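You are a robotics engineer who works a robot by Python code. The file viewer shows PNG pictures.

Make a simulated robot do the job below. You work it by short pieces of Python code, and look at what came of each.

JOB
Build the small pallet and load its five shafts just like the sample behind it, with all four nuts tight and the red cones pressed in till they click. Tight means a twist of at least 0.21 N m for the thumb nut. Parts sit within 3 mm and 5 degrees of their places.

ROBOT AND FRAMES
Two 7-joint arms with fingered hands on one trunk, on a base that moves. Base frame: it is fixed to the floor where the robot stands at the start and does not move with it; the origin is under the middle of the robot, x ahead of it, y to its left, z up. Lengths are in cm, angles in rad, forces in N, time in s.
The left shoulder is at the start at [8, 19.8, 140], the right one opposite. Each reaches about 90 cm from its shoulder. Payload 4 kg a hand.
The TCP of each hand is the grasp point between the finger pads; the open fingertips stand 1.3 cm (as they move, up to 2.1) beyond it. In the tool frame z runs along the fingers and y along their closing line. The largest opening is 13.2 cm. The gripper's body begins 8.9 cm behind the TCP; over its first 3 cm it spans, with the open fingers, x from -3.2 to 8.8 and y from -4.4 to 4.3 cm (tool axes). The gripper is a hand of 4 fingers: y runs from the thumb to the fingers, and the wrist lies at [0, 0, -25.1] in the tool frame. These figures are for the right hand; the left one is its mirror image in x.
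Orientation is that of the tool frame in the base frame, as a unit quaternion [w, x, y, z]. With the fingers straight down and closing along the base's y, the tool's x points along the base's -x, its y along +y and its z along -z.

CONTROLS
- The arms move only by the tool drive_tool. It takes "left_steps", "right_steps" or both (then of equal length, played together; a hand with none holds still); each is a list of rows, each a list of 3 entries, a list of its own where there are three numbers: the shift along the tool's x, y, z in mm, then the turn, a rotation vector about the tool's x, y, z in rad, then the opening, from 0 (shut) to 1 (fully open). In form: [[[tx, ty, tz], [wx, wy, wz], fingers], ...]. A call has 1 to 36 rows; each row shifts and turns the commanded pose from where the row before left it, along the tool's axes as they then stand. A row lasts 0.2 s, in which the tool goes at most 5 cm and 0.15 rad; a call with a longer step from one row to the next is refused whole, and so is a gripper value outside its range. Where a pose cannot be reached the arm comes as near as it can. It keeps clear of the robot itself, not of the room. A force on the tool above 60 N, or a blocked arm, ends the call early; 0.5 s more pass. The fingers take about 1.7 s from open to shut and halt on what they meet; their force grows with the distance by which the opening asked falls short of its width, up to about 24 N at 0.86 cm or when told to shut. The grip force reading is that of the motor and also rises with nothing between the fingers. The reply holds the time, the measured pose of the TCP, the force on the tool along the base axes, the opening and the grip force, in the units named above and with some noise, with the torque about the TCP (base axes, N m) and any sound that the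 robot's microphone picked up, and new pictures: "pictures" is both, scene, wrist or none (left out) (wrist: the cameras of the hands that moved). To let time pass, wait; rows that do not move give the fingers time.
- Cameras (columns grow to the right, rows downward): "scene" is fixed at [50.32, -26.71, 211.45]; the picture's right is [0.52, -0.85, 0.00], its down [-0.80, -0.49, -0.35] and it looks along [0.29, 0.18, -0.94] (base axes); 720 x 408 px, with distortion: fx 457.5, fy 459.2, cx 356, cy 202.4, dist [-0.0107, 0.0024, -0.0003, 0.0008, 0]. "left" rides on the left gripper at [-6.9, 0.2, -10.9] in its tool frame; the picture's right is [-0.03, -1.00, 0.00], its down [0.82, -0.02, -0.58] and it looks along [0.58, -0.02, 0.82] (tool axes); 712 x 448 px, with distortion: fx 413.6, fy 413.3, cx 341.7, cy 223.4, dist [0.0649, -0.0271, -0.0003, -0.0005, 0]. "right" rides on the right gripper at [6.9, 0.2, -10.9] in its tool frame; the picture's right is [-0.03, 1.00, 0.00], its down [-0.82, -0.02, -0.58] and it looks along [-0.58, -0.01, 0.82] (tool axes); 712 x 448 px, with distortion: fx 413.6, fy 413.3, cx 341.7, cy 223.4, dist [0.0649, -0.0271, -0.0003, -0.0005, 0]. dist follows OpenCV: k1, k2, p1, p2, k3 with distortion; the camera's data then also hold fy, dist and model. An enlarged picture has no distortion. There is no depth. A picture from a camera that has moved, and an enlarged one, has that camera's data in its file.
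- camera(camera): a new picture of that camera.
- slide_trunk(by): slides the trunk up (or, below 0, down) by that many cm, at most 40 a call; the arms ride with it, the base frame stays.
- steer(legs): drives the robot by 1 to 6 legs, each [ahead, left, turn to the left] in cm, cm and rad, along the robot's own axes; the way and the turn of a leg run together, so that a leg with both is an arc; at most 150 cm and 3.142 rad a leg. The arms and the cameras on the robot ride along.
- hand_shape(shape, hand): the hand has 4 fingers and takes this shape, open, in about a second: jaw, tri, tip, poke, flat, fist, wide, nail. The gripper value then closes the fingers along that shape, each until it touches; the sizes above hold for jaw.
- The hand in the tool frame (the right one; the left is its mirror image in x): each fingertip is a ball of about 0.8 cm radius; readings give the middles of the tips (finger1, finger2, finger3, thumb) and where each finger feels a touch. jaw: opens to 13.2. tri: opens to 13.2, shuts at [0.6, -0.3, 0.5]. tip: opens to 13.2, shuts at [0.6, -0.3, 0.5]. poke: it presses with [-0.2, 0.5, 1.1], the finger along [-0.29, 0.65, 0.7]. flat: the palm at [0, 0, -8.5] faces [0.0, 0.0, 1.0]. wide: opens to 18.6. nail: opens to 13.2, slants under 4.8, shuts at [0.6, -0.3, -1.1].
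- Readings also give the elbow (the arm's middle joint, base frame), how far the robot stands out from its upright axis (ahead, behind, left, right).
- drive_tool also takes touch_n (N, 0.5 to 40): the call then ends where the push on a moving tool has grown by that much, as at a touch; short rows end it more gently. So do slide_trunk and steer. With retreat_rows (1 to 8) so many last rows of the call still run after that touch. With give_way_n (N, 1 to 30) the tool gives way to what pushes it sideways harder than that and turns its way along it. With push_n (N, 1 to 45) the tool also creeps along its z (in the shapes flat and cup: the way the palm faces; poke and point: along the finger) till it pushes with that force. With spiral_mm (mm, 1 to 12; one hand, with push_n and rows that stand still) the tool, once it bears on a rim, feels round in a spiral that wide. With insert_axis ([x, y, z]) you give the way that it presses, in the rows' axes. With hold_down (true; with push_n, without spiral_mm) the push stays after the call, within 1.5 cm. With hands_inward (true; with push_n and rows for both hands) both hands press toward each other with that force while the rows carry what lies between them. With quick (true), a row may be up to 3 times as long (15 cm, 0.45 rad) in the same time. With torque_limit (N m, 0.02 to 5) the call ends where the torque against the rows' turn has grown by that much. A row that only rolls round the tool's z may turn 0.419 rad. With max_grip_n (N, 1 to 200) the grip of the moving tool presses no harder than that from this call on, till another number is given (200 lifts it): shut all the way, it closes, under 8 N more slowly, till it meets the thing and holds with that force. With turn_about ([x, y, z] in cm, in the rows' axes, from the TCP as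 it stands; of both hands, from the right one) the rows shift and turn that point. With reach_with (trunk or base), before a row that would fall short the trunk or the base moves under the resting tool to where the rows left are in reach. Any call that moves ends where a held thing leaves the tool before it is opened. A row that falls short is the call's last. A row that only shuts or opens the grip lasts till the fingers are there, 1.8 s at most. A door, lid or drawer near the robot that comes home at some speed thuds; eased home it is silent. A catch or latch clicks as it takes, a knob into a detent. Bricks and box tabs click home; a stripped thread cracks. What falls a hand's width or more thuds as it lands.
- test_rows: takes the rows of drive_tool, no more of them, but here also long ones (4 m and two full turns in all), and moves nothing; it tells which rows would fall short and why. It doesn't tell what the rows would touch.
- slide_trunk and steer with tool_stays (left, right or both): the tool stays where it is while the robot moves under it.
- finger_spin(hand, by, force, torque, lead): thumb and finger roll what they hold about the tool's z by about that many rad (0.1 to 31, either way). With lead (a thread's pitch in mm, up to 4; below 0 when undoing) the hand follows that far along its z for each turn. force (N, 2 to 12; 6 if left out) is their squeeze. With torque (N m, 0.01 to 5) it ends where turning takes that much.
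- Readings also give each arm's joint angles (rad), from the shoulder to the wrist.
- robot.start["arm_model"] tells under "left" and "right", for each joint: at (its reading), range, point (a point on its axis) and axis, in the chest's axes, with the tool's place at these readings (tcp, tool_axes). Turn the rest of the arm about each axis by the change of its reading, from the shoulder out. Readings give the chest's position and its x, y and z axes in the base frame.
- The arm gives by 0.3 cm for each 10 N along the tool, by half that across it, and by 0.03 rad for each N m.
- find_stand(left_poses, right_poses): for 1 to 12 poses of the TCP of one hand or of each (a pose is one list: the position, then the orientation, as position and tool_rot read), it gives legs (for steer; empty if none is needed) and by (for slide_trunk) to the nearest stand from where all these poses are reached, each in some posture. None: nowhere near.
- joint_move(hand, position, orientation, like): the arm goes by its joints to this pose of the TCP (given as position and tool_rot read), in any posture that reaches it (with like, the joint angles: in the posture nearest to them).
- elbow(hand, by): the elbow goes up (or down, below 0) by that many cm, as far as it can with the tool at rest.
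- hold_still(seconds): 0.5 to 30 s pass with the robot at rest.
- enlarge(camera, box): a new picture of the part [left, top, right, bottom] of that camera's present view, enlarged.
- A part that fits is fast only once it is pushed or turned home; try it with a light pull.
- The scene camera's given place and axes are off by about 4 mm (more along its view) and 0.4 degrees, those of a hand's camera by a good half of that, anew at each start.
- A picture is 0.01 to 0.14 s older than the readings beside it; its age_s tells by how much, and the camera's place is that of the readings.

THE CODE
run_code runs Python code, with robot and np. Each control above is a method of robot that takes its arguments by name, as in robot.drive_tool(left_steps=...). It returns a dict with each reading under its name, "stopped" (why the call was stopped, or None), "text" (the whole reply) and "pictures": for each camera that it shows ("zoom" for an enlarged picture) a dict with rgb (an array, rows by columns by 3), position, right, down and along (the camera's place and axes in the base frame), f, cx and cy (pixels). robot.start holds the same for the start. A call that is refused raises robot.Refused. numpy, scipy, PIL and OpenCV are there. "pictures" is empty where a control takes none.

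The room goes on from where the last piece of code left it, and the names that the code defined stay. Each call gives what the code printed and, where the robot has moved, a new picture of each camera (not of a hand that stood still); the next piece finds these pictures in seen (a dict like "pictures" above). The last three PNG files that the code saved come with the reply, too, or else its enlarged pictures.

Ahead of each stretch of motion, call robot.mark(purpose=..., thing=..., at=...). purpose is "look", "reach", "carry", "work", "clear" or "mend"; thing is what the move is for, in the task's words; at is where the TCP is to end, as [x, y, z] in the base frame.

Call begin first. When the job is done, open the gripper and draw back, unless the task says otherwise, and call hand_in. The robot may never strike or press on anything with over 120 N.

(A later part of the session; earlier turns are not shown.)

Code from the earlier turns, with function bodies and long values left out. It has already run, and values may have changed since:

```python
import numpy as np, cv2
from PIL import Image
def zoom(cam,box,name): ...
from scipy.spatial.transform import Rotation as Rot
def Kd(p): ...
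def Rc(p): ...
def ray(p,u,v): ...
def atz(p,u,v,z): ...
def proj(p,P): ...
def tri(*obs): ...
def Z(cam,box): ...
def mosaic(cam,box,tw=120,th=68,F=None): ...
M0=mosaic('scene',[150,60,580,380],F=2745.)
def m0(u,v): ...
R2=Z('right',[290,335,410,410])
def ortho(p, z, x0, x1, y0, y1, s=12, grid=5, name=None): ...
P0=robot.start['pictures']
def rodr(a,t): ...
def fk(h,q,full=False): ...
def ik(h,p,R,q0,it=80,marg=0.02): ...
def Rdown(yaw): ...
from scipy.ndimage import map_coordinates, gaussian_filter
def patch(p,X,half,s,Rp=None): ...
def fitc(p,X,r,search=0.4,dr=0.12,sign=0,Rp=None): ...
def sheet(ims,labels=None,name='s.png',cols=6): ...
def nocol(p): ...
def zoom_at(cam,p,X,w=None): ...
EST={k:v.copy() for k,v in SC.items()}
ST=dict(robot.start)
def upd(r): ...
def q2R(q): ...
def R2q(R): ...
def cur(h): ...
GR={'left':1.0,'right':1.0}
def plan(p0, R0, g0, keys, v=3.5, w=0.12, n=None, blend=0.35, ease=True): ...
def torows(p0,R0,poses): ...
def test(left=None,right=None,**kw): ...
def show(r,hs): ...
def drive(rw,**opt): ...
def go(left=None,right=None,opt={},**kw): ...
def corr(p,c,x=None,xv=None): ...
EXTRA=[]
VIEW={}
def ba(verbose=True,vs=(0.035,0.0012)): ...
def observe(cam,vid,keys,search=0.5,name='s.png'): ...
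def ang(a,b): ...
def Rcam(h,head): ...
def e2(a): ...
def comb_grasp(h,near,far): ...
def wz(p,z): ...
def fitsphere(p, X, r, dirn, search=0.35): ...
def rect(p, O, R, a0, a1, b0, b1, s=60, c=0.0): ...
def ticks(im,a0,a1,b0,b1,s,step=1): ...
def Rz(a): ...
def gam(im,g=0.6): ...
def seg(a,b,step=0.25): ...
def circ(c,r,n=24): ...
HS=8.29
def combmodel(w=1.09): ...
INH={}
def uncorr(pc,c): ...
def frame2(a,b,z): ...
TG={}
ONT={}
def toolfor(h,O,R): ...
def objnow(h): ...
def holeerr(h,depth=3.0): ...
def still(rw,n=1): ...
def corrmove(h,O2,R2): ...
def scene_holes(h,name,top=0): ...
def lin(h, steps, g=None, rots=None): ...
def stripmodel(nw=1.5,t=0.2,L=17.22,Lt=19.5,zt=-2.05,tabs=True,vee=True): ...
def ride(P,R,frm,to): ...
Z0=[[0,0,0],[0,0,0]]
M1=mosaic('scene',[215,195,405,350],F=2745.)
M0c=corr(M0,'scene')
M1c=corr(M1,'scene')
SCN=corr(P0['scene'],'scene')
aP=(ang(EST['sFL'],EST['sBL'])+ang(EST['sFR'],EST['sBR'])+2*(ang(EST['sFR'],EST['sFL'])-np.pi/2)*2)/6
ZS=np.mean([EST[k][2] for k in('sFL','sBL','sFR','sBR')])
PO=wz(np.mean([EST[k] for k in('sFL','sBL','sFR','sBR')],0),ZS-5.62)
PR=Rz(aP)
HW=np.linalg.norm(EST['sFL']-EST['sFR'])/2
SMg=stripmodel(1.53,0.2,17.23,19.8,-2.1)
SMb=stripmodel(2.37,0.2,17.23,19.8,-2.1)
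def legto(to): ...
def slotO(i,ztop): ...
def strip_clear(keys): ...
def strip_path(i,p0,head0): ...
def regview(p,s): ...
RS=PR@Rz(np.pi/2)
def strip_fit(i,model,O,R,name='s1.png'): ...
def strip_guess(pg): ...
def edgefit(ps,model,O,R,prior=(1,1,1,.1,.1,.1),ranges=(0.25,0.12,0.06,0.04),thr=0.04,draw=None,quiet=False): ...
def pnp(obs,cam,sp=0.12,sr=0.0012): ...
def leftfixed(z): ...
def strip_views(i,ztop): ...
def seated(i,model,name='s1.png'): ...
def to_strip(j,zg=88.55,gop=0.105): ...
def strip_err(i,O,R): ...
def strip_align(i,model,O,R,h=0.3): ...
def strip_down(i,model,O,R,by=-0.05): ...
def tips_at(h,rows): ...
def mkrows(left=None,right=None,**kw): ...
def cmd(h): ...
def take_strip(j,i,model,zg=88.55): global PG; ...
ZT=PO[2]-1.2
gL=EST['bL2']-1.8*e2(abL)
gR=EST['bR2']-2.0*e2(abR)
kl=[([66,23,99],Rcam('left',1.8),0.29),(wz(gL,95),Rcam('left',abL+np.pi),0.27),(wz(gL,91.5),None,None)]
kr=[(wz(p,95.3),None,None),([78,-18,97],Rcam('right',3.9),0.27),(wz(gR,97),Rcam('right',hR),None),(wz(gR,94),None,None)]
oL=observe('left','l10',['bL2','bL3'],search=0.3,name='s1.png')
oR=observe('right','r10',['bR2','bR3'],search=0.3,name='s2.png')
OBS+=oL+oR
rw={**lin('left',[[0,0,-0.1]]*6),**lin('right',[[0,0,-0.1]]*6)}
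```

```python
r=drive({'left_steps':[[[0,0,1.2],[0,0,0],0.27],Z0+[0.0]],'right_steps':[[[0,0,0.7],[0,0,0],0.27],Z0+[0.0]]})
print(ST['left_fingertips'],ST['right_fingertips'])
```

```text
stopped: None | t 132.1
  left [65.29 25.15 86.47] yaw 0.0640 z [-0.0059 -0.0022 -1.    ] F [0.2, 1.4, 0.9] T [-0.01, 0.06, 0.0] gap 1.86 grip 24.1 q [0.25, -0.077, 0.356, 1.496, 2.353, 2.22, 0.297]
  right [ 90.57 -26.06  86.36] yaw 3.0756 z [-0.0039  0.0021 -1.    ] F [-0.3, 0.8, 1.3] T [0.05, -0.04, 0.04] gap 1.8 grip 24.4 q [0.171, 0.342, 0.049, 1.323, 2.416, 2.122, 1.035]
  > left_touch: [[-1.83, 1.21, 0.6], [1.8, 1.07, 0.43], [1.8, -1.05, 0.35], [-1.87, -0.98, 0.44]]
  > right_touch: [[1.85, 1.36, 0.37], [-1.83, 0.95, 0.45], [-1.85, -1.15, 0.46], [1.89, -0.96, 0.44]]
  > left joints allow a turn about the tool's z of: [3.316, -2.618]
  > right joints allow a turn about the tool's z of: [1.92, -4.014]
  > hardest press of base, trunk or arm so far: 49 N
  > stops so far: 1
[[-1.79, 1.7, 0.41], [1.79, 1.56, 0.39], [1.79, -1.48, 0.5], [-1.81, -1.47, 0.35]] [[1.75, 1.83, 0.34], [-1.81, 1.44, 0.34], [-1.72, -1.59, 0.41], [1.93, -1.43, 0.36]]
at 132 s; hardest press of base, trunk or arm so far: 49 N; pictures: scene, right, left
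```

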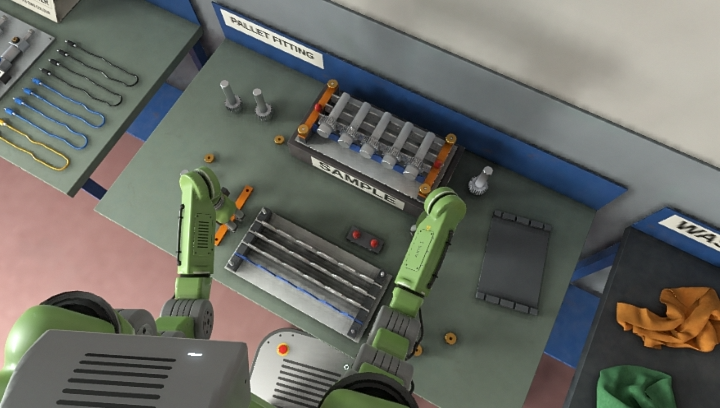

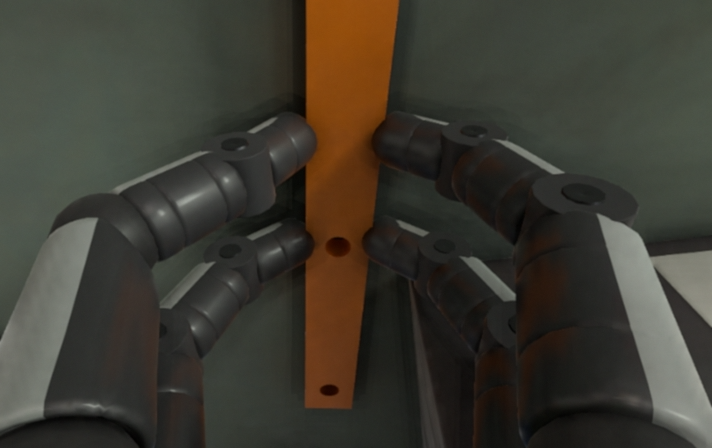

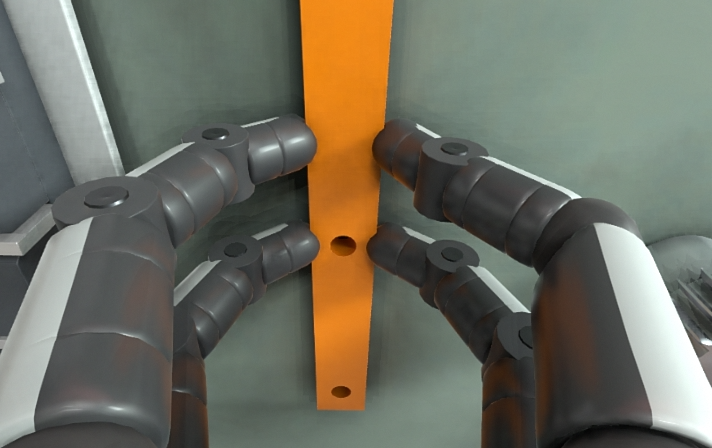

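```python
ex,ey=PR[:,0],PR[:,1]
mL=wz(PO+HW*ey,0); mR=wz(PO-HW*ey,0)
pl,_=cmd('left');pr,_=cmd('right')
robot.mark(purpose="carry",thing="the two orange bars, onto the studs",at=[float(x) for x in wz(mL-1.8*ex,90.7)])
r=drive({**lin('left',[[0,0,0.4],[0,0,0.8],[0,0,0.8]]),**lin('right',[[0,0,0.4],[0,0,0.8],[0,0,0.8]])})
```

```text
stopped: None | t 133.8
  left [65.04 25.33 88.24] yaw 0.0640 z [-0.0059 -0.0022 -1.    ] F [0.1, 0.0, -0.8] T [0.0, 0.03, -0.01] gap 1.86 grip 24.5 q [0.255, -0.101, 0.407, 1.52, 2.297, 2.309, 0.236]
  right [ 90.72 -25.93  88.54] yaw 3.0756 z [-0.0039  0.0021 -1.    ] F [-0.4, 0.1, -1.0] T [-0.01, 0.02, 0.0] gap 1.8 grip 23.7 q [0.171, 0.326, 0.093, 1.36, 2.349, 2.229, 0.972]
  > left_touch: [[-1.8, 1.16, 0.47], [1.75, 1.09, 0.38], [1.97, -1.16, 0.37], [-1.84, -0.98, 0.5]]
  > right_touch: [[1.91, 1.27, 0.35], [-1.78, 1.04, 0.52], [-1.92, -1.17, 0.43], [1.88, -0.88, 0.44]]
  > left joints allow a turn about the tool's z of: [3.316, -2.793]
  > right joints allow a turn about the tool's z of: [1.92, -4.014]
  > hardest press of base, trunk or arm so far: 49 N
  > stops so far: 1
at 134 s; hardest press of base, trunk or arm so far: 49 N; pictures: scene, right, left
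```

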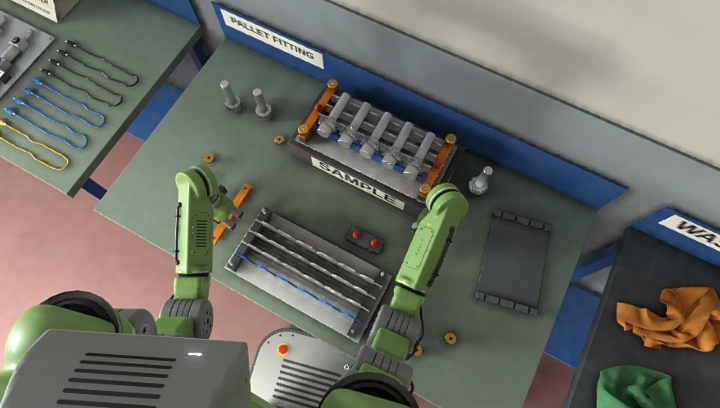

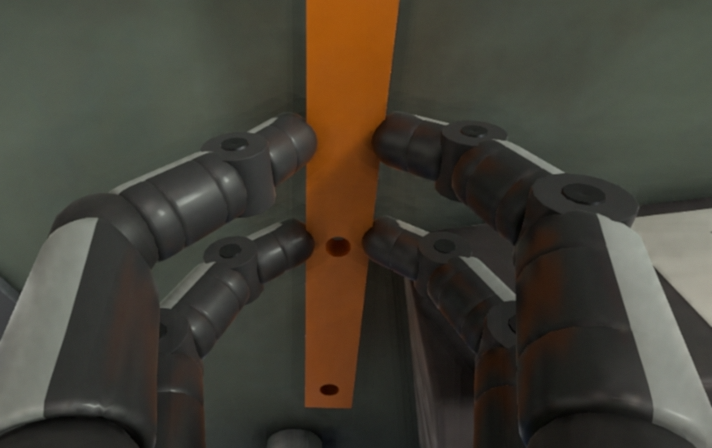

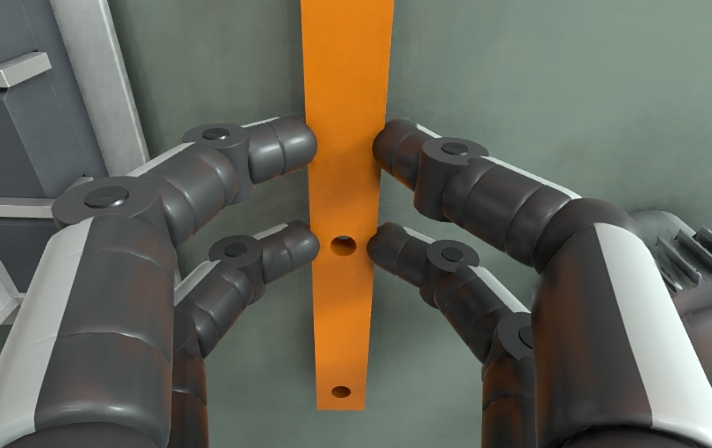

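```python
kl=[(wz(pl,94.2),None,0),(wz(mL-1.8*ex+3*ey,94.4),Rcam('left',aP+np.pi),0)]
kr=[(wz(pr-[1,0,0],93),None,0),([80,-23,95.5],Rcam('right',aP+0.08+np.pi),0),(wz(mR-2.0*ex+3*ey,94.6),None,0)]
q,e=ik('right',Rz(-0.303)@(wz(mR-2*ex,94.6)-[31.5,-15.9,140]),Rz(-0.303)@Rcam('right',aP+0.08+np.pi),ST['right_joint angles']); print(q.round(2),e)
test(kl,kr,v=2.8)
r=drive(still(mkrows(kl,kr,v=2.8),2))
```

```text
[-0.23 -0.56  0.47  2.14  1.87  2.84  0.69] 0.0002583763148711081
14 rows: every row is in reach
left fingertips at the last pose, as now bent (base frame): [[59.9, 16.9, 93.9], [63.5, 17.2, 93.9], [63.3, 20.3, 93.9], [59.7, 20.1, 93.9]]
right fingertips at the last pose, as now bent (base frame): [[61.6, -16.6, 94.2], [65.2, -16.4, 94.1], [65.6, -19.5, 94.2], [61.9, -19.8, 94.2]]
stopped: None | t 137.1
  left [61.56 18.88 94.27] yaw 0.0640 z [-0.0059 -0.0022 -1.    ] F [0.2, 0.2, -1.5] T [-0.02, 0.01, -0.03] gap 1.86 grip 23.3 q [0.133, -0.346, 0.609, 1.758, 1.963, 2.733, 0.024]
  right [ 63.53 -18.01  94.69] yaw -3.0075 z [-2.e-03 -1.e-04 -1.e+00] F [0.2, 0.6, -2.0] T [0.01, 0.03, 0.02] gap 1.81 grip 23.6 q [-0.346, -0.499, 0.449, 2.112, 1.848, 2.861, 0.785]
  > left_mean force: [-0.19, -0.05, -0.88]
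  > left_touch: [[-1.83, 1.15, 0.4], [1.79, 1.16, 0.35], [1.89, -1.08, 0.43], [-1.82, -1.01, 0.5]]
  > right_mean force: [0.18, 0.64, -1.07]
  > right_touch: [[1.88, 1.31, 0.35], [-1.77, 1.0, 0.39], [-1.92, -1.26, 0.56], [1.94, -0.93, 0.41]]
  > left joints allow a turn about the tool's z of: [2.443, -2.967]
  > right joints allow a turn about the tool's z of: [2.094, -4.189]
  > hardest press of base, trunk or arm so far: 49 N
  > stops so far: 1
at 137 s; hardest press of base, trunk or arm so far: 49 N; pictures: scene, right, left
```

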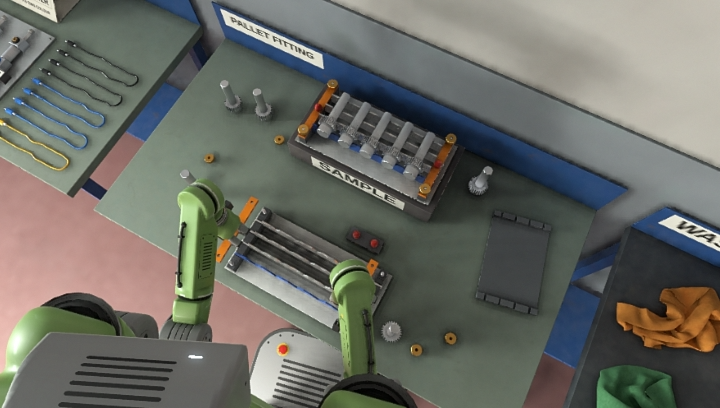

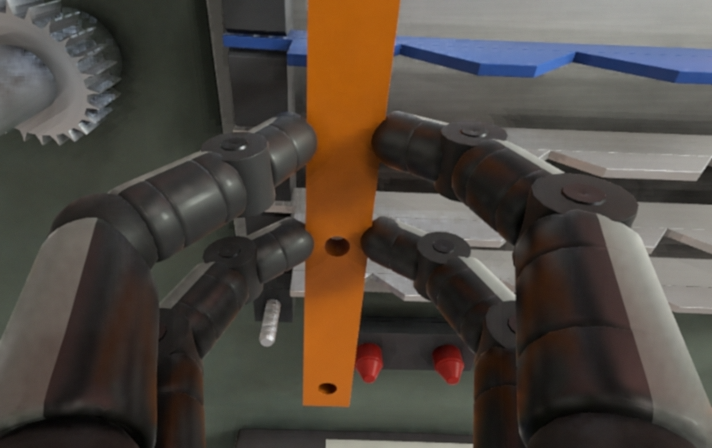

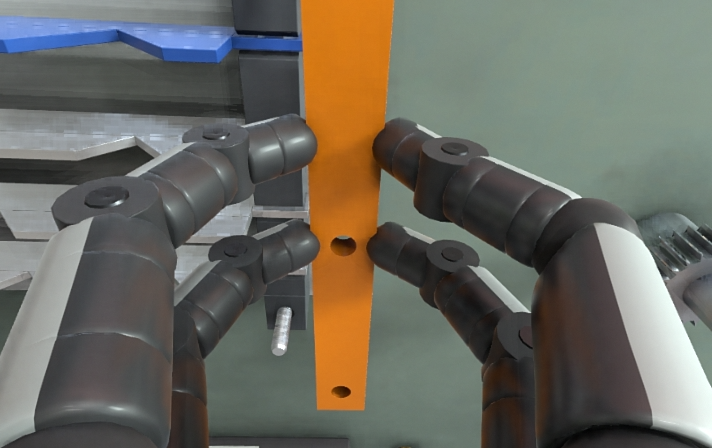

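```python
oL=observe('left','l11',['sBL'],search=0.3,name='s1.png')
oR=observe('right','r11',['sBR','kR','kL'],search=0.3,name='s2.png')
OBS+=oL+oR
EXTRA.append(lambda P:(P['bR2'][2]-86.06)/0.05)
old={k:v.copy() for k,v in EST.items()}
ba(False,vs=(0.06,0.0012))
def refresh():
    global M0c,M1c,SCN,aP,ZS,PO,PR,HW,HS,ex,ey,mL,mR,ZT,RS
    M0c=corr(M0,'scene'); M1c=corr(M1,'scene'); SCN=corr(P0['scene'],'scene')
    aP=(ang(EST['sFL'],EST['sBL'])+ang(EST['sFR'],EST['sBR'])+2*(ang(EST['sFR'],EST['sFL'])-np.pi/2)*2)/6
    ZS=np.mean([EST[k][2] for k in('sFL','sBL','sFR','sBR')])
    PO=wz(np.mean([EST[k] for k in('sFL','sBL','sFR','sBR')],0),ZS-5.62); PR=Rz(aP); HW=np.linalg.norm(EST['sFL']-EST['sFR'])/2; HS=np.linalg.norm(EST['sFL']-EST['sBL'])/2
    ex,ey=PR[:,0],PR[:,1]; mL=wz(PO+HW*ey,0); mR=wz(PO-HW*ey,0); ZT=PO[2]-1.2; RS=PR@Rz(np.pi/2)
    print(ZS,PO,aP,HW,HS)
refresh()
for k in('sFL','sBL','sFR','sBR'): print(k,EST[k].round(3),(EST[k]-old[k]).round(3))
print(VIEW['l11'].round(4),VIEW['r11'].round(4))
BM=np.vstack([seg([-9.6,y,0],[9.6,y,0]) for y in(-1.1,1.1)]+[seg([x,-1,0],[x,1,0],0.2) for x in(-9.7,9.7)]+[circ([x,0,0],0.442,32) for x in(-HS,0,HS)])
for h,vid,off,dy in(('left','l11',1.8,0),('right','r11',2.0,-0.07)):
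    hm=corr(mosaic(h,[230,0,466,448],tw=236,th=149),h,xv=VIEW[vid]); C=Rc(hm)
    p,Rt=cur(h); sg=1 if h=='left' else -1
    R=Rt@np.diag([sg,-sg,-1.])@Rz(dy); O=p+Rt@[sg*off,0,0.35]
    O,R=edgefit([hm],BM,O,R,prior=(.3,.3,.15,.02,.02,.05),draw=h+'.png')
    INH[h]=(C@(O-hm['position']),C@R); ONT[h]=(Rt.T@(O-p),Rt.T@R); TG[h]=(mL if h=='left' else mR,PR)
    print(h,'in tool',ONT[h][0].round(3),'pallet frame',(PR.T@(O-TG[h][0])).round(3),Rot.from_matrix(PR.T@R).as_rotvec().round(4))
```

```text
sBL [71.86 16.33 91.97] [ 0.01 -0.03  0.  ] 0.297
sBR [ 74.04 -20.55  91.97] [-0.07 -0.04  0.  ] 0.297
kR [ 80.87 -14.08  88.95] [-0.04 -0.08  0.  ] 0.352
kL [80.37 -8.5  88.95] [-0.05 -0.07  0.  ] 0.352
scene [0.271 0.299 0.542] [0.0053 0.0019 0.005 ] sd [0.19 0.25 0.13]
left [-0.176  0.006  0.037] [-0.0046  0.0004  0.0014] sd [0.05 0.06 0.07]
right [ 0.013 -0.041  0.046] [-0.0017 -0.0028  0.0016] sd [0.04 0.05 0.06]
cost 14.1 n 79 worst [('n3', 's0', np.float64(0.02)), ('h1', 's0', np.float64(0.019)), ('bR2', 's0', np.float64(0.019)), ('sFL', 's0', np.float64(0.018)), ('kL', 's0', np.float64(0.017)), ('bL3', 's0', np.float64(0.016))]
91.86591926789262 [64.70268882 -2.60038002 86.24591927] 0.06091675199090616 18.45923419226363 8.292347073849198
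sFL [55.308 15.316 91.871] [-0.001 -0.017 -0.103]
sBL [71.861 16.343 91.864] [ 0.004 -0.021 -0.103]
sFR [ 57.546 -21.535  91.867] [-0.014 -0.017 -0.104]
sBR [ 74.095 -20.526  91.861] [-0.011 -0.022 -0.109]
[-0.005  -0.0059 -0.0057 -0.      0.0001 -0.    ] [ 0.0122  0.0162  0.0268  0.     -0.0001  0.0004]
edgefit n 206 med 0.0019 dx [-0.102 -0.216  0.121] [ 0.0021 -0.0105  0.0167]
left in tool [1.698 0.216 0.229] pallet frame [-0.132  2.962 94.031] [ 0.0003 -0.0045  0.0198]
edgefit n 204 med 0.0044 dx [ 0.009 -0.101  0.071] [-0.0016  0.0006 -0.0094]
right in tool [-2.002 -0.101  0.279] pallet frame [-0.105  3.195 94.407] [-0.0016  0.0026 -0.0062]
at 137 s; hardest press of base, trunk or arm so far: 49 N; pictures: s2.png, left.png, right.png
```

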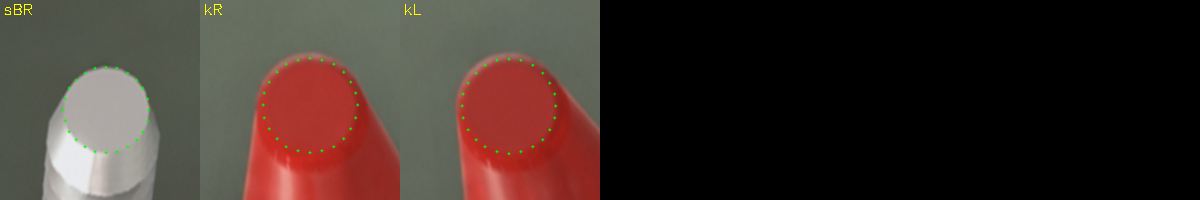

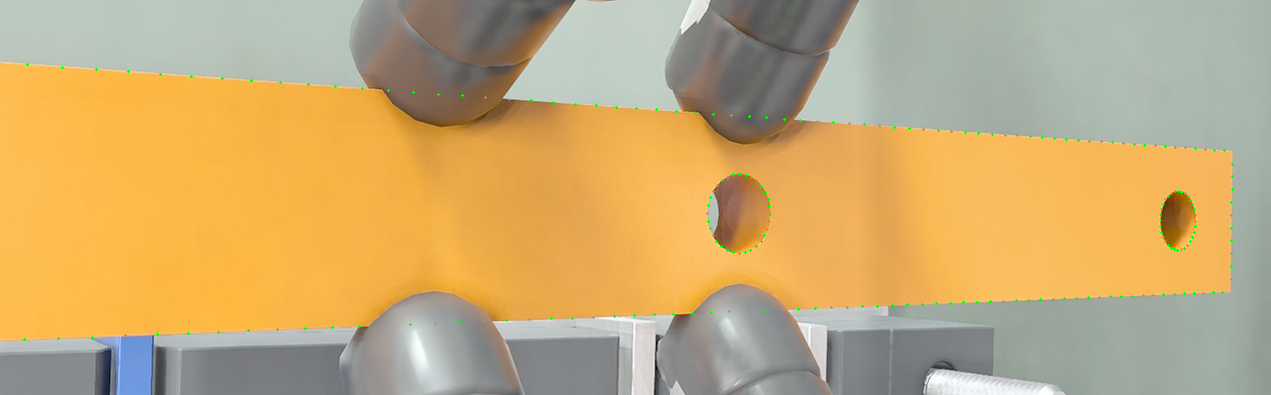

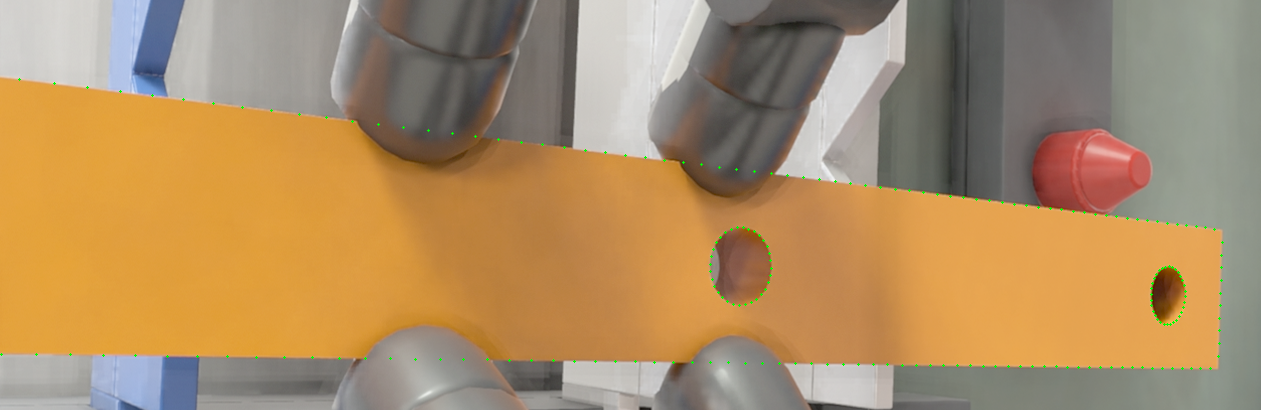

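```python
def campose(h,xv=None): return corr(robot.camera(camera=h)['pictures'][h],h,xv=xv)
def objnow(h,xv=None):
    p=campose(h,xv); C=Rc(p); return p['position']+C.T@INH[h][0],C.T@INH[h][1]
def corrmove(h,O2,R2,xv=None,now=None):
    O,R=now or objnow(h,xv); p,Rt=cmd(h); D=R2@R.T
    return np.array(O2)+D@(p-O),D@Rt
def holeerr(h,depth=1.0,xv=None):
    O,R=objnow(h,xv); O2,R2=TG[h]
    e=[R2.T@(O+R@[s*HS,0,-depth]-(O2+R2@[s*HS,0,0])) for s in(-1,1)]; print(h,'hole err',np.round(e,3).tolist(),'rot',Rot.from_matrix(R2.T@R).as_rotvec().round(4)); return O,R
tl=corrmove('left',wz(mL,ZS+1.4),PR,VIEW['l11']); tr=corrmove('right',wz(mR,ZS+1.4),PR,VIEW['r11'])
r=drive(still(mkrows([(*tl,0)],[(*tr,0)],v=1.0),2))
for h in('left','right'): holeerr(h)
a=scene_holes('left','s1.png'); b=scene_holes('right','s2.png')
oR=observe('right','r12',['kR','kL'],search=0.3,name='s3.png')
```

```text
stopped: None | t 138.8
  left [61.82 15.87 93.51] yaw 0.0400 z [-8.e-03 -2.e-04 -1.e+00] F [0.4, 0.6, -1.4] T [-0.01, 0.04, 0.03] gap 1.86 grip 24.4 q [0.038, -0.351, 0.564, 1.784, 2.009, 2.679, 0.141]
  right [ 63.87 -21.45  93.46] yaw -2.9934 z [ 2.e-03  1.e-04 -1.e+00] F [0.2, 0.3, -0.9] T [-0.04, 0.04, -0.01] gap 1.81 grip 23.7 q [-0.213, -0.513, 0.351, 2.171, 2.012, 2.677, 0.808]
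  > left_mean force: [0.15, 0.14, -1.11]
  > left_touch: [[-1.77, 1.2, 0.34], [1.81, 1.12, 0.39], [1.9, -1.09, 0.44], [-1.82, -1.06, 0.52]]
  > right_mean force: [0.11, -0.08, -1.59]
  > right_touch: [[1.9, 1.28, 0.42], [-1.87, 0.93, 0.39], [-1.93, -1.21, 0.46], [1.88, -0.95, 0.43]]
  > left joints allow a turn about the tool's z of: [3.491, -2.967]
  > right joints allow a turn about the tool's z of: [2.269, -4.189]
  > hardest press of base, trunk or arm so far: 49 N
  > stops so far: 1
left hole err [[0.194, -0.085, 92.187], [0.194, -0.151, 92.17]] rot [ 0.0019  0.0011 -0.004 ]
right hole err [[0.212, -0.061, 91.994], [0.212, -0.056, 92.015]] rot [-0.     -0.0012  0.0003]
left -1 vs hand est [-0.06  0.13  0.  ] vs stud [0.14 0.06] 0.44
left 1 vs hand est [-0.07  0.12  0.  ] vs stud [ 0.13 -0.03] 0.433
right -1 vs hand est [ 0.32 -0.31  0.  ] vs stud [ 0.54 -0.36] 0.466
right 1 vs hand est [-0.02 -0.06  0.  ] vs stud [ 0.19 -0.1 ] 0.436
kR [ 80.72 -14.06  88.86] [-0.18 -0.02  0.  ] 0.369
kL [80.21 -8.24 88.85] [-0.19  0.23  0.  ] 0.32
at 139 s; hardest press of base, trunk or arm so far: 49 N; pictures: scene, right, left, s1.png, s2.png, s3.png
```

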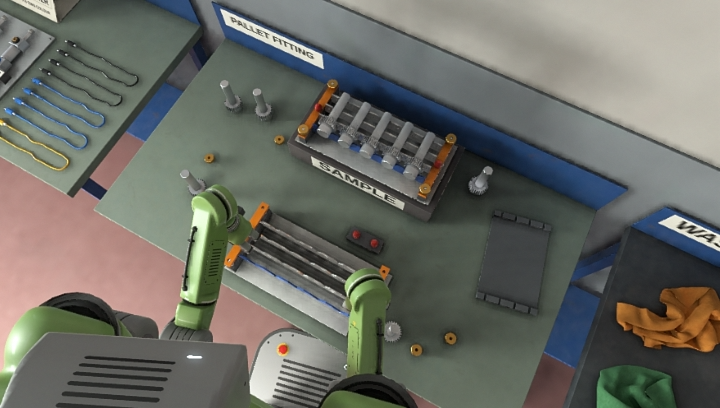

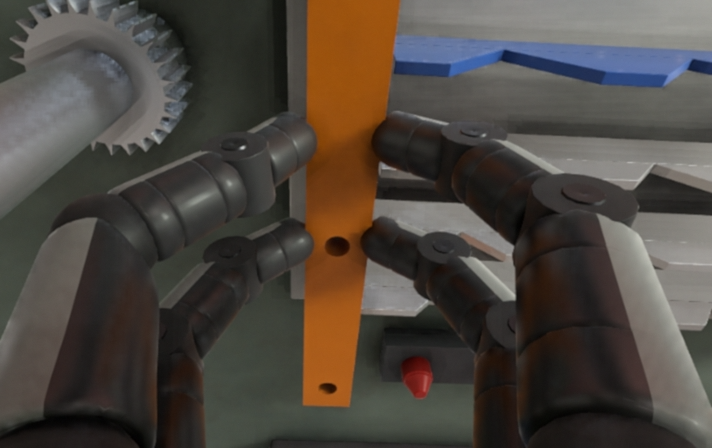

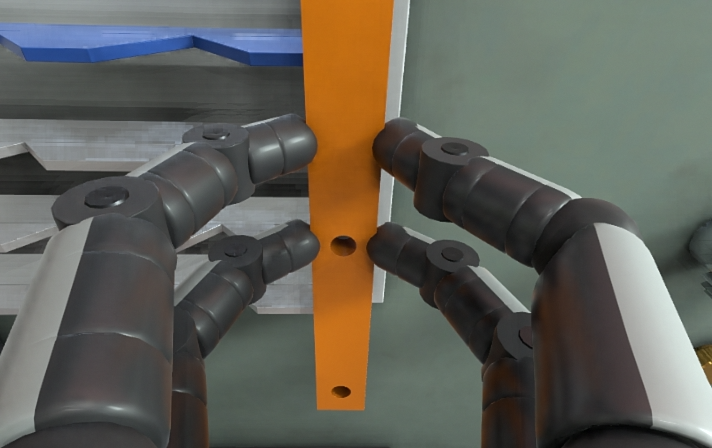

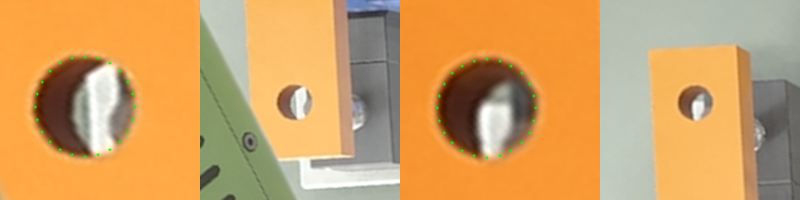

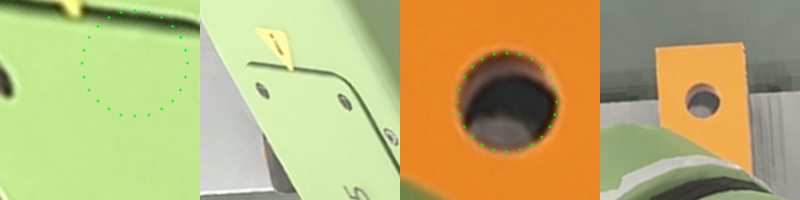

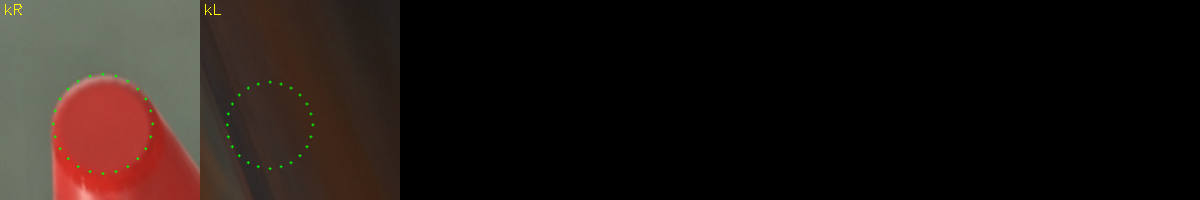

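```python
rw={**lin('left',[[-0.15,0.01,0],[0,0,0]],rots=[[0,0,0.003]]),**lin('right',[[-0.19,0.07,0.05],[0,0,0]])}
r=drive(rw)
a=scene_holes('left','s1.png'); b=scene_holes('right','s2.png')
r=drive(lin('left',[[0,0,-0.2]]*6+[[0,0,-0.3]]*8),touch_n=5)
_=holeerr('left')
```

```text
stopped: None | t 139.3
  left [61.68 15.81 93.64] yaw 0.0400 z [-0.008  -0.0022 -1.    ] F [0.2, 0.6, -1.4] T [0.03, 0.01, 0.01] gap 1.86 grip 24.1 q [0.04, -0.358, 0.565, 1.791, 2.009, 2.681, 0.138]
  right [ 63.75 -21.24  93.53] yaw -2.9954 z [ 2.e-03  1.e-04 -1.e+00] F [-0.3, 0.1, -0.9] T [0.02, 0.02, -0.01] gap 1.81 grip 23.8 q [-0.223, -0.515, 0.349, 2.175, 2.011, 2.677, 0.817]
  > left_touch: [[-1.82, 1.18, 0.41], [1.84, 1.17, 0.38], [1.88, -1.11, 0.34], [-1.85, -1.06, 0.4]]
  > right_touch: [[1.93, 1.3, 0.44], [-1.74, 0.99, 0.44], [-1.84, -1.21, 0.4], [1.88, -0.85, 0.43]]
  > left joints allow a turn about the tool's z of: [3.491, -2.967]
  > right joints allow a turn about the tool's z of: [2.269, -4.189]
  > hardest press of base, trunk or arm so far: 49 N
  > stops so far: 1
left -1 vs hand est [-0.07  0.05  0.  ] vs stud [-0.08 -0.  ] 0.437
left 1 vs hand est [-0.1   0.04  0.  ] vs stud [-0.1  -0.11] 0.434
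right -1 vs hand est [0.36 0.28 0.  ] vs stud [0.34 0.37] 0.513
right 1 vs hand est [ 0.03 -0.07  0.  ] vs stud [0.01 0.01] 0.434
stopped: stopped in row 14 (left hand): the force on the tool changed by as much as was asked; the commanded pose now lies on the row's line, as far along as the tool got | t 142.7
  left [61.83 15.74 90.57] yaw 0.0400 z [-0.006  -0.0021 -1.    ] F [0.0, 0.8, -0.9] T [0.0, 0.02, 0.01] gap 1.86 grip 23.8 q [0.038, -0.3, 0.417, 1.81, 2.15, 2.508, 0.283]
  > left_touch: [[-1.9, 1.15, 0.4], [1.76, 1.13, 0.47], [1.91, -1.1, 0.42], [-1.85, -0.94, 0.29]]
  > right_touch: [[1.9, 1.23, 0.45], [-1.81, 0.98, 0.42], [-1.86, -1.27, 0.5], [1.8, -0.92, 0.45]]
  > left joints allow a turn about the tool's z of: [3.491, -2.793]
  > hardest press of base, trunk or arm so far: 49 N
  > stops so far: 1
  > stopped in row 14 (left hand): the force on the tool changed by as much as was asked; the commanded pose now lies on the row's line, as far along as the tool got
left hole err [[0.051, -0.036, 89.208], [0.051, -0.164, 89.222]] rot [ 0.0004 -0.0008 -0.0078]
at 143 s; hardest press of base, trunk or arm so far: 49 N; pictures: scene, left, s1.png, s2.png
```

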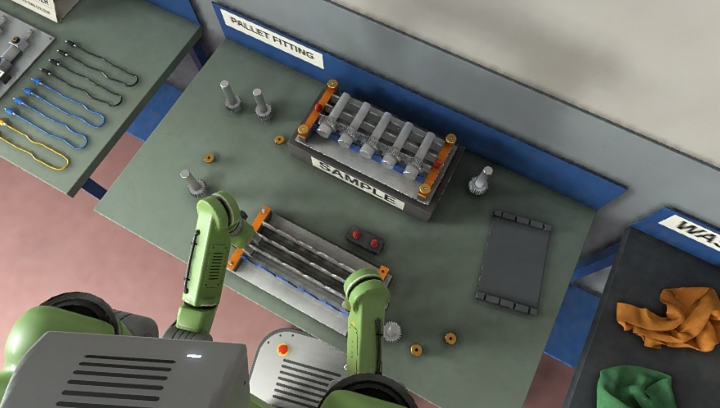

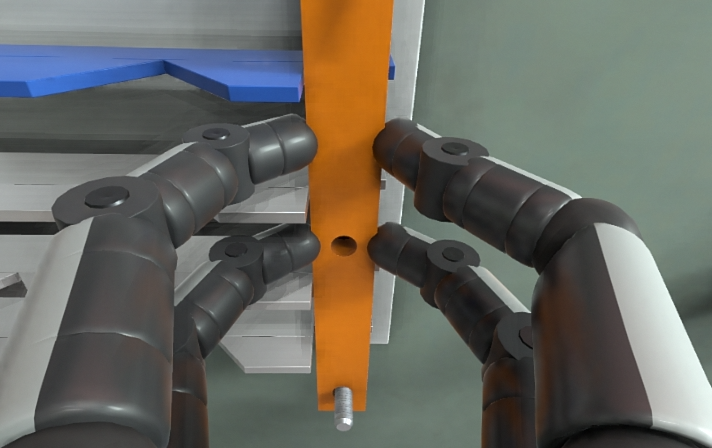

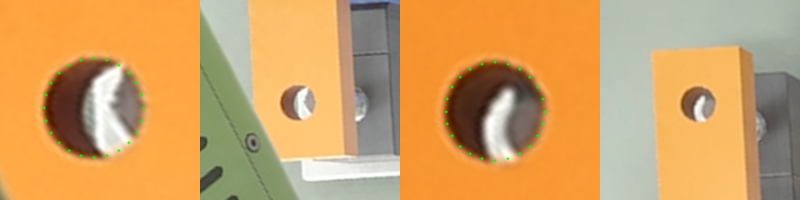

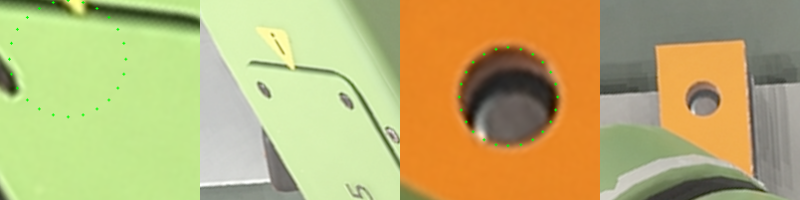

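```python
robot.mark(purpose="carry",thing="the right orange bar, down onto its studs",at=[63.8,-21.2,90.5])
r=drive(lin('right',[[0,-0.02,-0.2]]+[[0,0,-0.2]]*5+[[0,0,-0.3]]*8),touch_n=5)
_=holeerr('right')
```

```text
stopped: stopped in row 14 (right hand): the force on the tool changed by as much as was asked; the commanded pose now lies on the row's line, as far along as the tool got | t 146.1
  right [ 63.86 -21.35  90.69] yaw -2.9954 z [ 2.e-03  1.e-04 -1.e+00] F [0.6, 1.8, -1.5] T [0.02, 0.03, -0.08] gap 1.81 grip 24.4 q [-0.218, -0.463, 0.211, 2.175, 2.173, 2.478, 0.976]
  > left_touch: [[-1.89, 1.21, 0.42], [1.8, 1.08, 0.36], [1.99, -1.12, 0.44], [-1.72, -1.0, 0.42]]
  > right_touch: [[1.9, 1.3, 0.41], [-1.77, 0.99, 0.48], [-1.87, -1.19, 0.5], [1.78, -0.87, 0.41]]
  > right joints allow a turn about the tool's z of: [1.92, -4.189]
  > hardest press of base, trunk or arm so far: 49 N
  > stops so far: 1
  > stopped in row 14 (right hand): the force on the tool changed by as much as was asked; the commanded pose now lies on the row's line, as far along as the tool got
right hole err [[0.038, -0.204, 89.175], [0.038, -0.189, 89.228]] rot [-0.0013 -0.0032  0.0009]
at 146 s; hardest press of base, trunk or arm so far: 49 N; pictures: scene, right
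```

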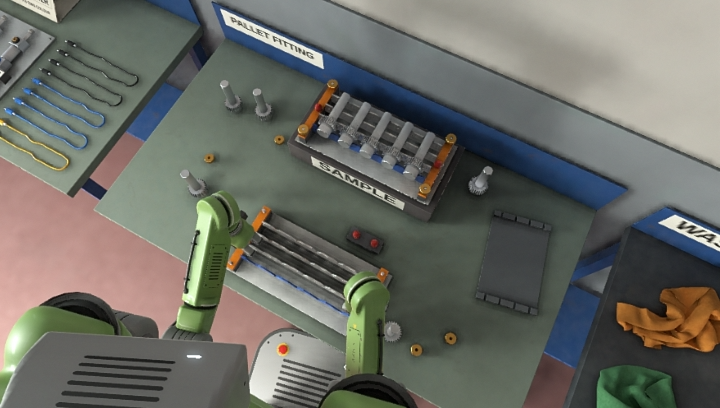

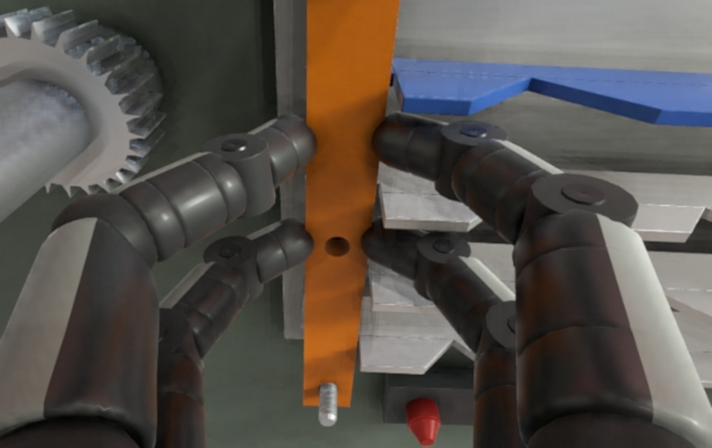

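```python
p=campose('left'); X=EST['sBL']-[0,0,0.8]
z=corr(zoom_at('left',p,X,w=70),'left')
v=X-z['position']; v[2]=0; v/=np.linalg.norm(v)
V=np.stack([np.array([0,0,1.]),np.cross(v,[0,0,1.]),v],1)
Vr=np.stack([V[:,0],V[:,1],np.cross(V[:,0],V[:,1])],1)
im=rect(z,EST['sBL']-0.4*v,Vr,-2.2,0.6,-0.7,0.7,400)
pr=im[230:330].mean((0,2))[300:800]; pr=pr-gaussian_filter(pr,30); F=np.abs(np.fft.rfft(pr*np.hanning(len(pr)),16384)); k=F[100:].argmax()+100; print('pitch cm',16384/k/400)
Image.fromarray(ticks(im,-2.2,0.6,-0.7,0.7,400,0.5)).save('s1.png')
R2c=corr(R2,'right',xv=VIEW['r0']); X=EST['sBR']; v=X-R2c['position']; v[2]=0; v/=np.linalg.norm(v)
a=np.array([0,0,1.]); b=np.cross(v,a); Vr=np.stack([a,b,np.cross(a,b)],1)
im=rect(R2c,X-0.4*v,Vr,-6,0.6,-0.7,0.7,200); pr=im[110:170].mean((0,2))[750:1150]; pr=pr-gaussian_filter(pr,15); F=np.abs(np.fft.rfft(pr*np.hanning(len(pr)),16384)); k=F[200:].argmax()+200; print('pitch cm',16384/k/200)
Image.fromarray(ticks(im,-6,0.6,-0.7,0.7,200,0.5)).save('s2.png')
```

```text
pitch cm 0.12412121212121212
pitch cm 0.12506870229007633
at 146 s; hardest press of base, trunk or arm so far: 49 N; pictures: s1.png, s2.png
```

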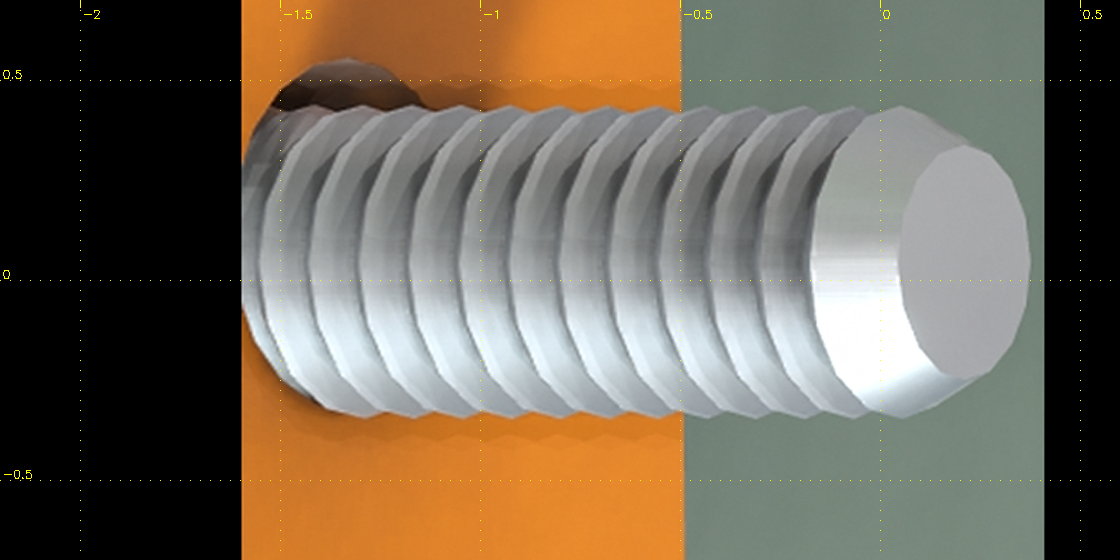

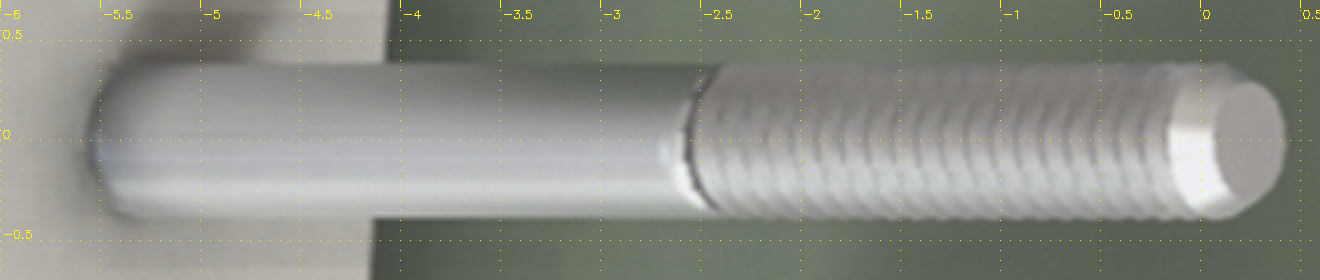

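```python
pl,_=cmd('left');pr,_=cmd('right')
robot.mark(purpose="clear",thing="the two orange bars",at=[float(x) for x in wz(pl,96.5)])
r=drive({'left_steps':[Z0+[0.235]],'right_steps':[Z0+[0.245]]})
kl=[(wz(pl,93.5),None,None),(wz(pl+[3,2,0],96.5),None,None)]; kr=[(wz(pr,93.5),None,None),(wz(pr+[10,-0.5,0],96.5),None,None)]
test(kl,kr,v=2.5)
r=go(kl,kr,v=2.5)
```

```text
stopped: None | t 147.3
  left [61.78 15.71 90.59] yaw 0.0400 z [-0.006  -0.0021 -1.    ] F [-0.2, -0.2, 0.4] T [0.02, 0.03, -0.01] gap 3.22 grip 0.1 q [0.038, -0.3, 0.417, 1.808, 2.15, 2.508, 0.281]
  right [ 63.84 -21.39  90.64] yaw -2.9934 z [ 2.e-03  1.e-04 -1.e+00] F [-0.4, 0.2, 0.5] T [0.01, 0.01, -0.01] gap 3.43 grip 0.0 q [-0.218, -0.463, 0.209, 2.175, 2.175, 2.475, 0.977]
  > left_mean force: [0.11, 0.0, 0.18]
  > right_mean force: [0.13, 0.41, 0.47]
  > left joints allow a turn about the tool's z of: [3.491, -2.793]
  > right joints allow a turn about the tool's z of: [1.92, -4.189]
  > hardest press of base, trunk or arm so far: 49 N
  > stops so far: 1
8 rows: every row is in reach
left fingertips at the last pose, as now bent (base frame): [[63.1, 15.3, 96.0], [66.7, 15.6, 96.0], [66.5, 20.3, 96.0], [62.9, 20.0, 96.0]]
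right fingertips at the last pose, as now bent (base frame): [[71.7, -19.5, 95.9], [75.3, -19.1, 96.0], [76.0, -23.8, 96.0], [72.3, -24.3, 95.9]]
stopped: None | t 149.4
  left [64.83 17.69 96.49] yaw 0.0400 z [-0.01   -0.0022 -0.9999] F [0.0, 0.4, -0.5] T [-0.01, -0.02, -0.02] gap 3.25 grip 0.1 q [0.066, -0.417, 0.953, 1.47, 1.99, 2.702, 0.094]
  right [ 73.66 -21.71  96.4 ] yaw -2.9934 z [ 2.e-03  1.e-04 -1.e+00] F [0.5, -0.5, -0.5] T [0.02, -0.01, -0.03] gap 3.4 grip 0.0 q [-0.045, -0.435, 0.771, 1.733, 1.827, 2.882, 0.456]
  > left joints allow a turn about the tool's z of: [3.491, -2.967]
  > right joints allow a turn about the tool's z of: [2.443, -4.014]
  > hardest press of base, trunk or arm so far: 49 N
  > stops so far: 1
at 149 s; hardest press of base, trunk or arm so far: 49 N; pictures: scene, right, left
```

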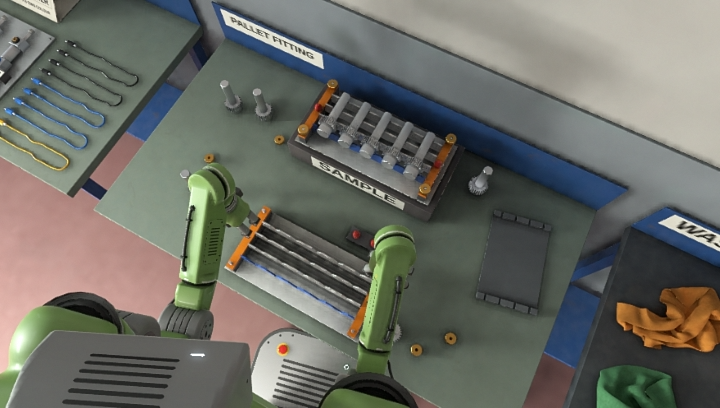

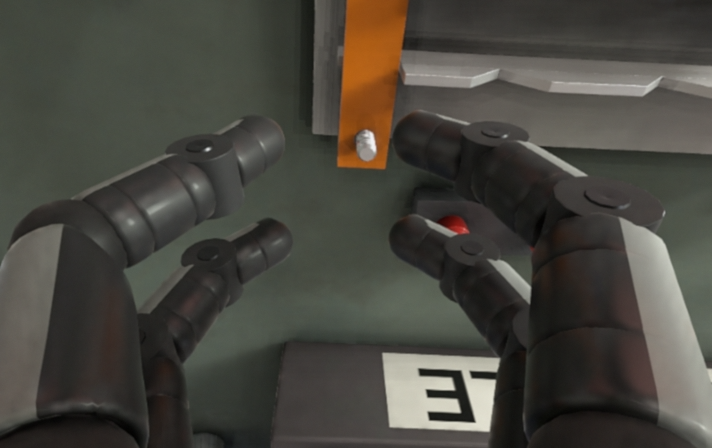

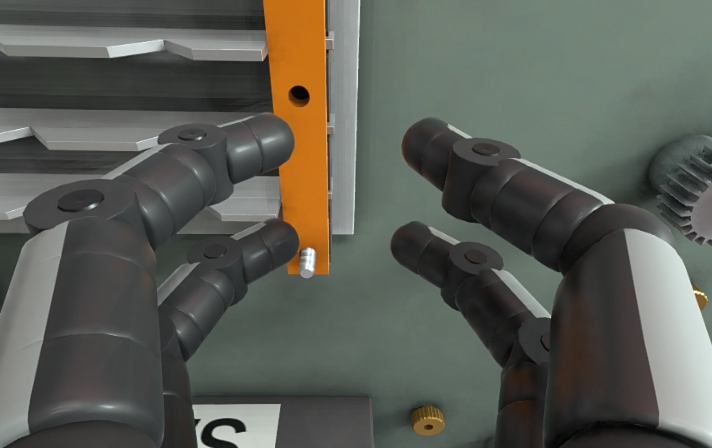

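```python
robot.mark(purpose="reach",thing="the thumb nuts",at=[69.8,24.1,96.5])
r=upd(robot.steer(legs=[legto([28,2,0])])); show(r,['left','right']); print(ST['robot x, y, heading'],ST['chest position'])
for h in('right','left'):
    r=upd(robot.hand_shape(shape='tip',hand=h)); GR[h]=1.0; print(h,ST[h+'_fingertips'],ST[h+'_finger_gap'])
for h in('right','left'): Image.fromarray(robot.camera(camera=h)['pictures'][h]['rgb']).save(h+'.png')
```

```text
stopped: None | t 150.8
  left [69.62 24.58 96.36] yaw -0.2467 z [-0.0087 -0.005  -0.9999] F [-0.3, 0.0, 0.5] T [-0.01, 0.06, 0.04] gap 3.25 grip 0.0 q [0.059, -0.415, 0.949, 1.473, 1.986, 2.704, 0.099]
  right [ 66.78 -15.85  96.47] yaw 2.9974 z [ 0.0057 -0.0044 -1.    ] F [-0.3, -0.6, -0.2] T [-0.02, 0.02, 0.01] gap 3.4 grip 0.1 q [-0.038, -0.431, 0.766, 1.735, 1.833, 2.878, 0.452]
  > hardest press of base, trunk or arm so far: 49 N
  > stops so far: 1
[28.08, 1.83, 0.013] [28.06, 2.53, 140.16]
right [[1.81, 7.28, 0.58], [-1.78, 7.33, 0.64], [-1.82, -7.32, 0.64], [1.9, -7.35, 0.66]] 12.43
left [[-1.8, 7.29, 0.63], [1.8, 7.37, 0.57], [1.84, -7.14, 0.65], [-1.84, -7.36, 0.51]] 12.48
at 153 s; hardest press of base, trunk or arm so far: 49 N; pictures: scene, right, left, right.png, left.png
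```

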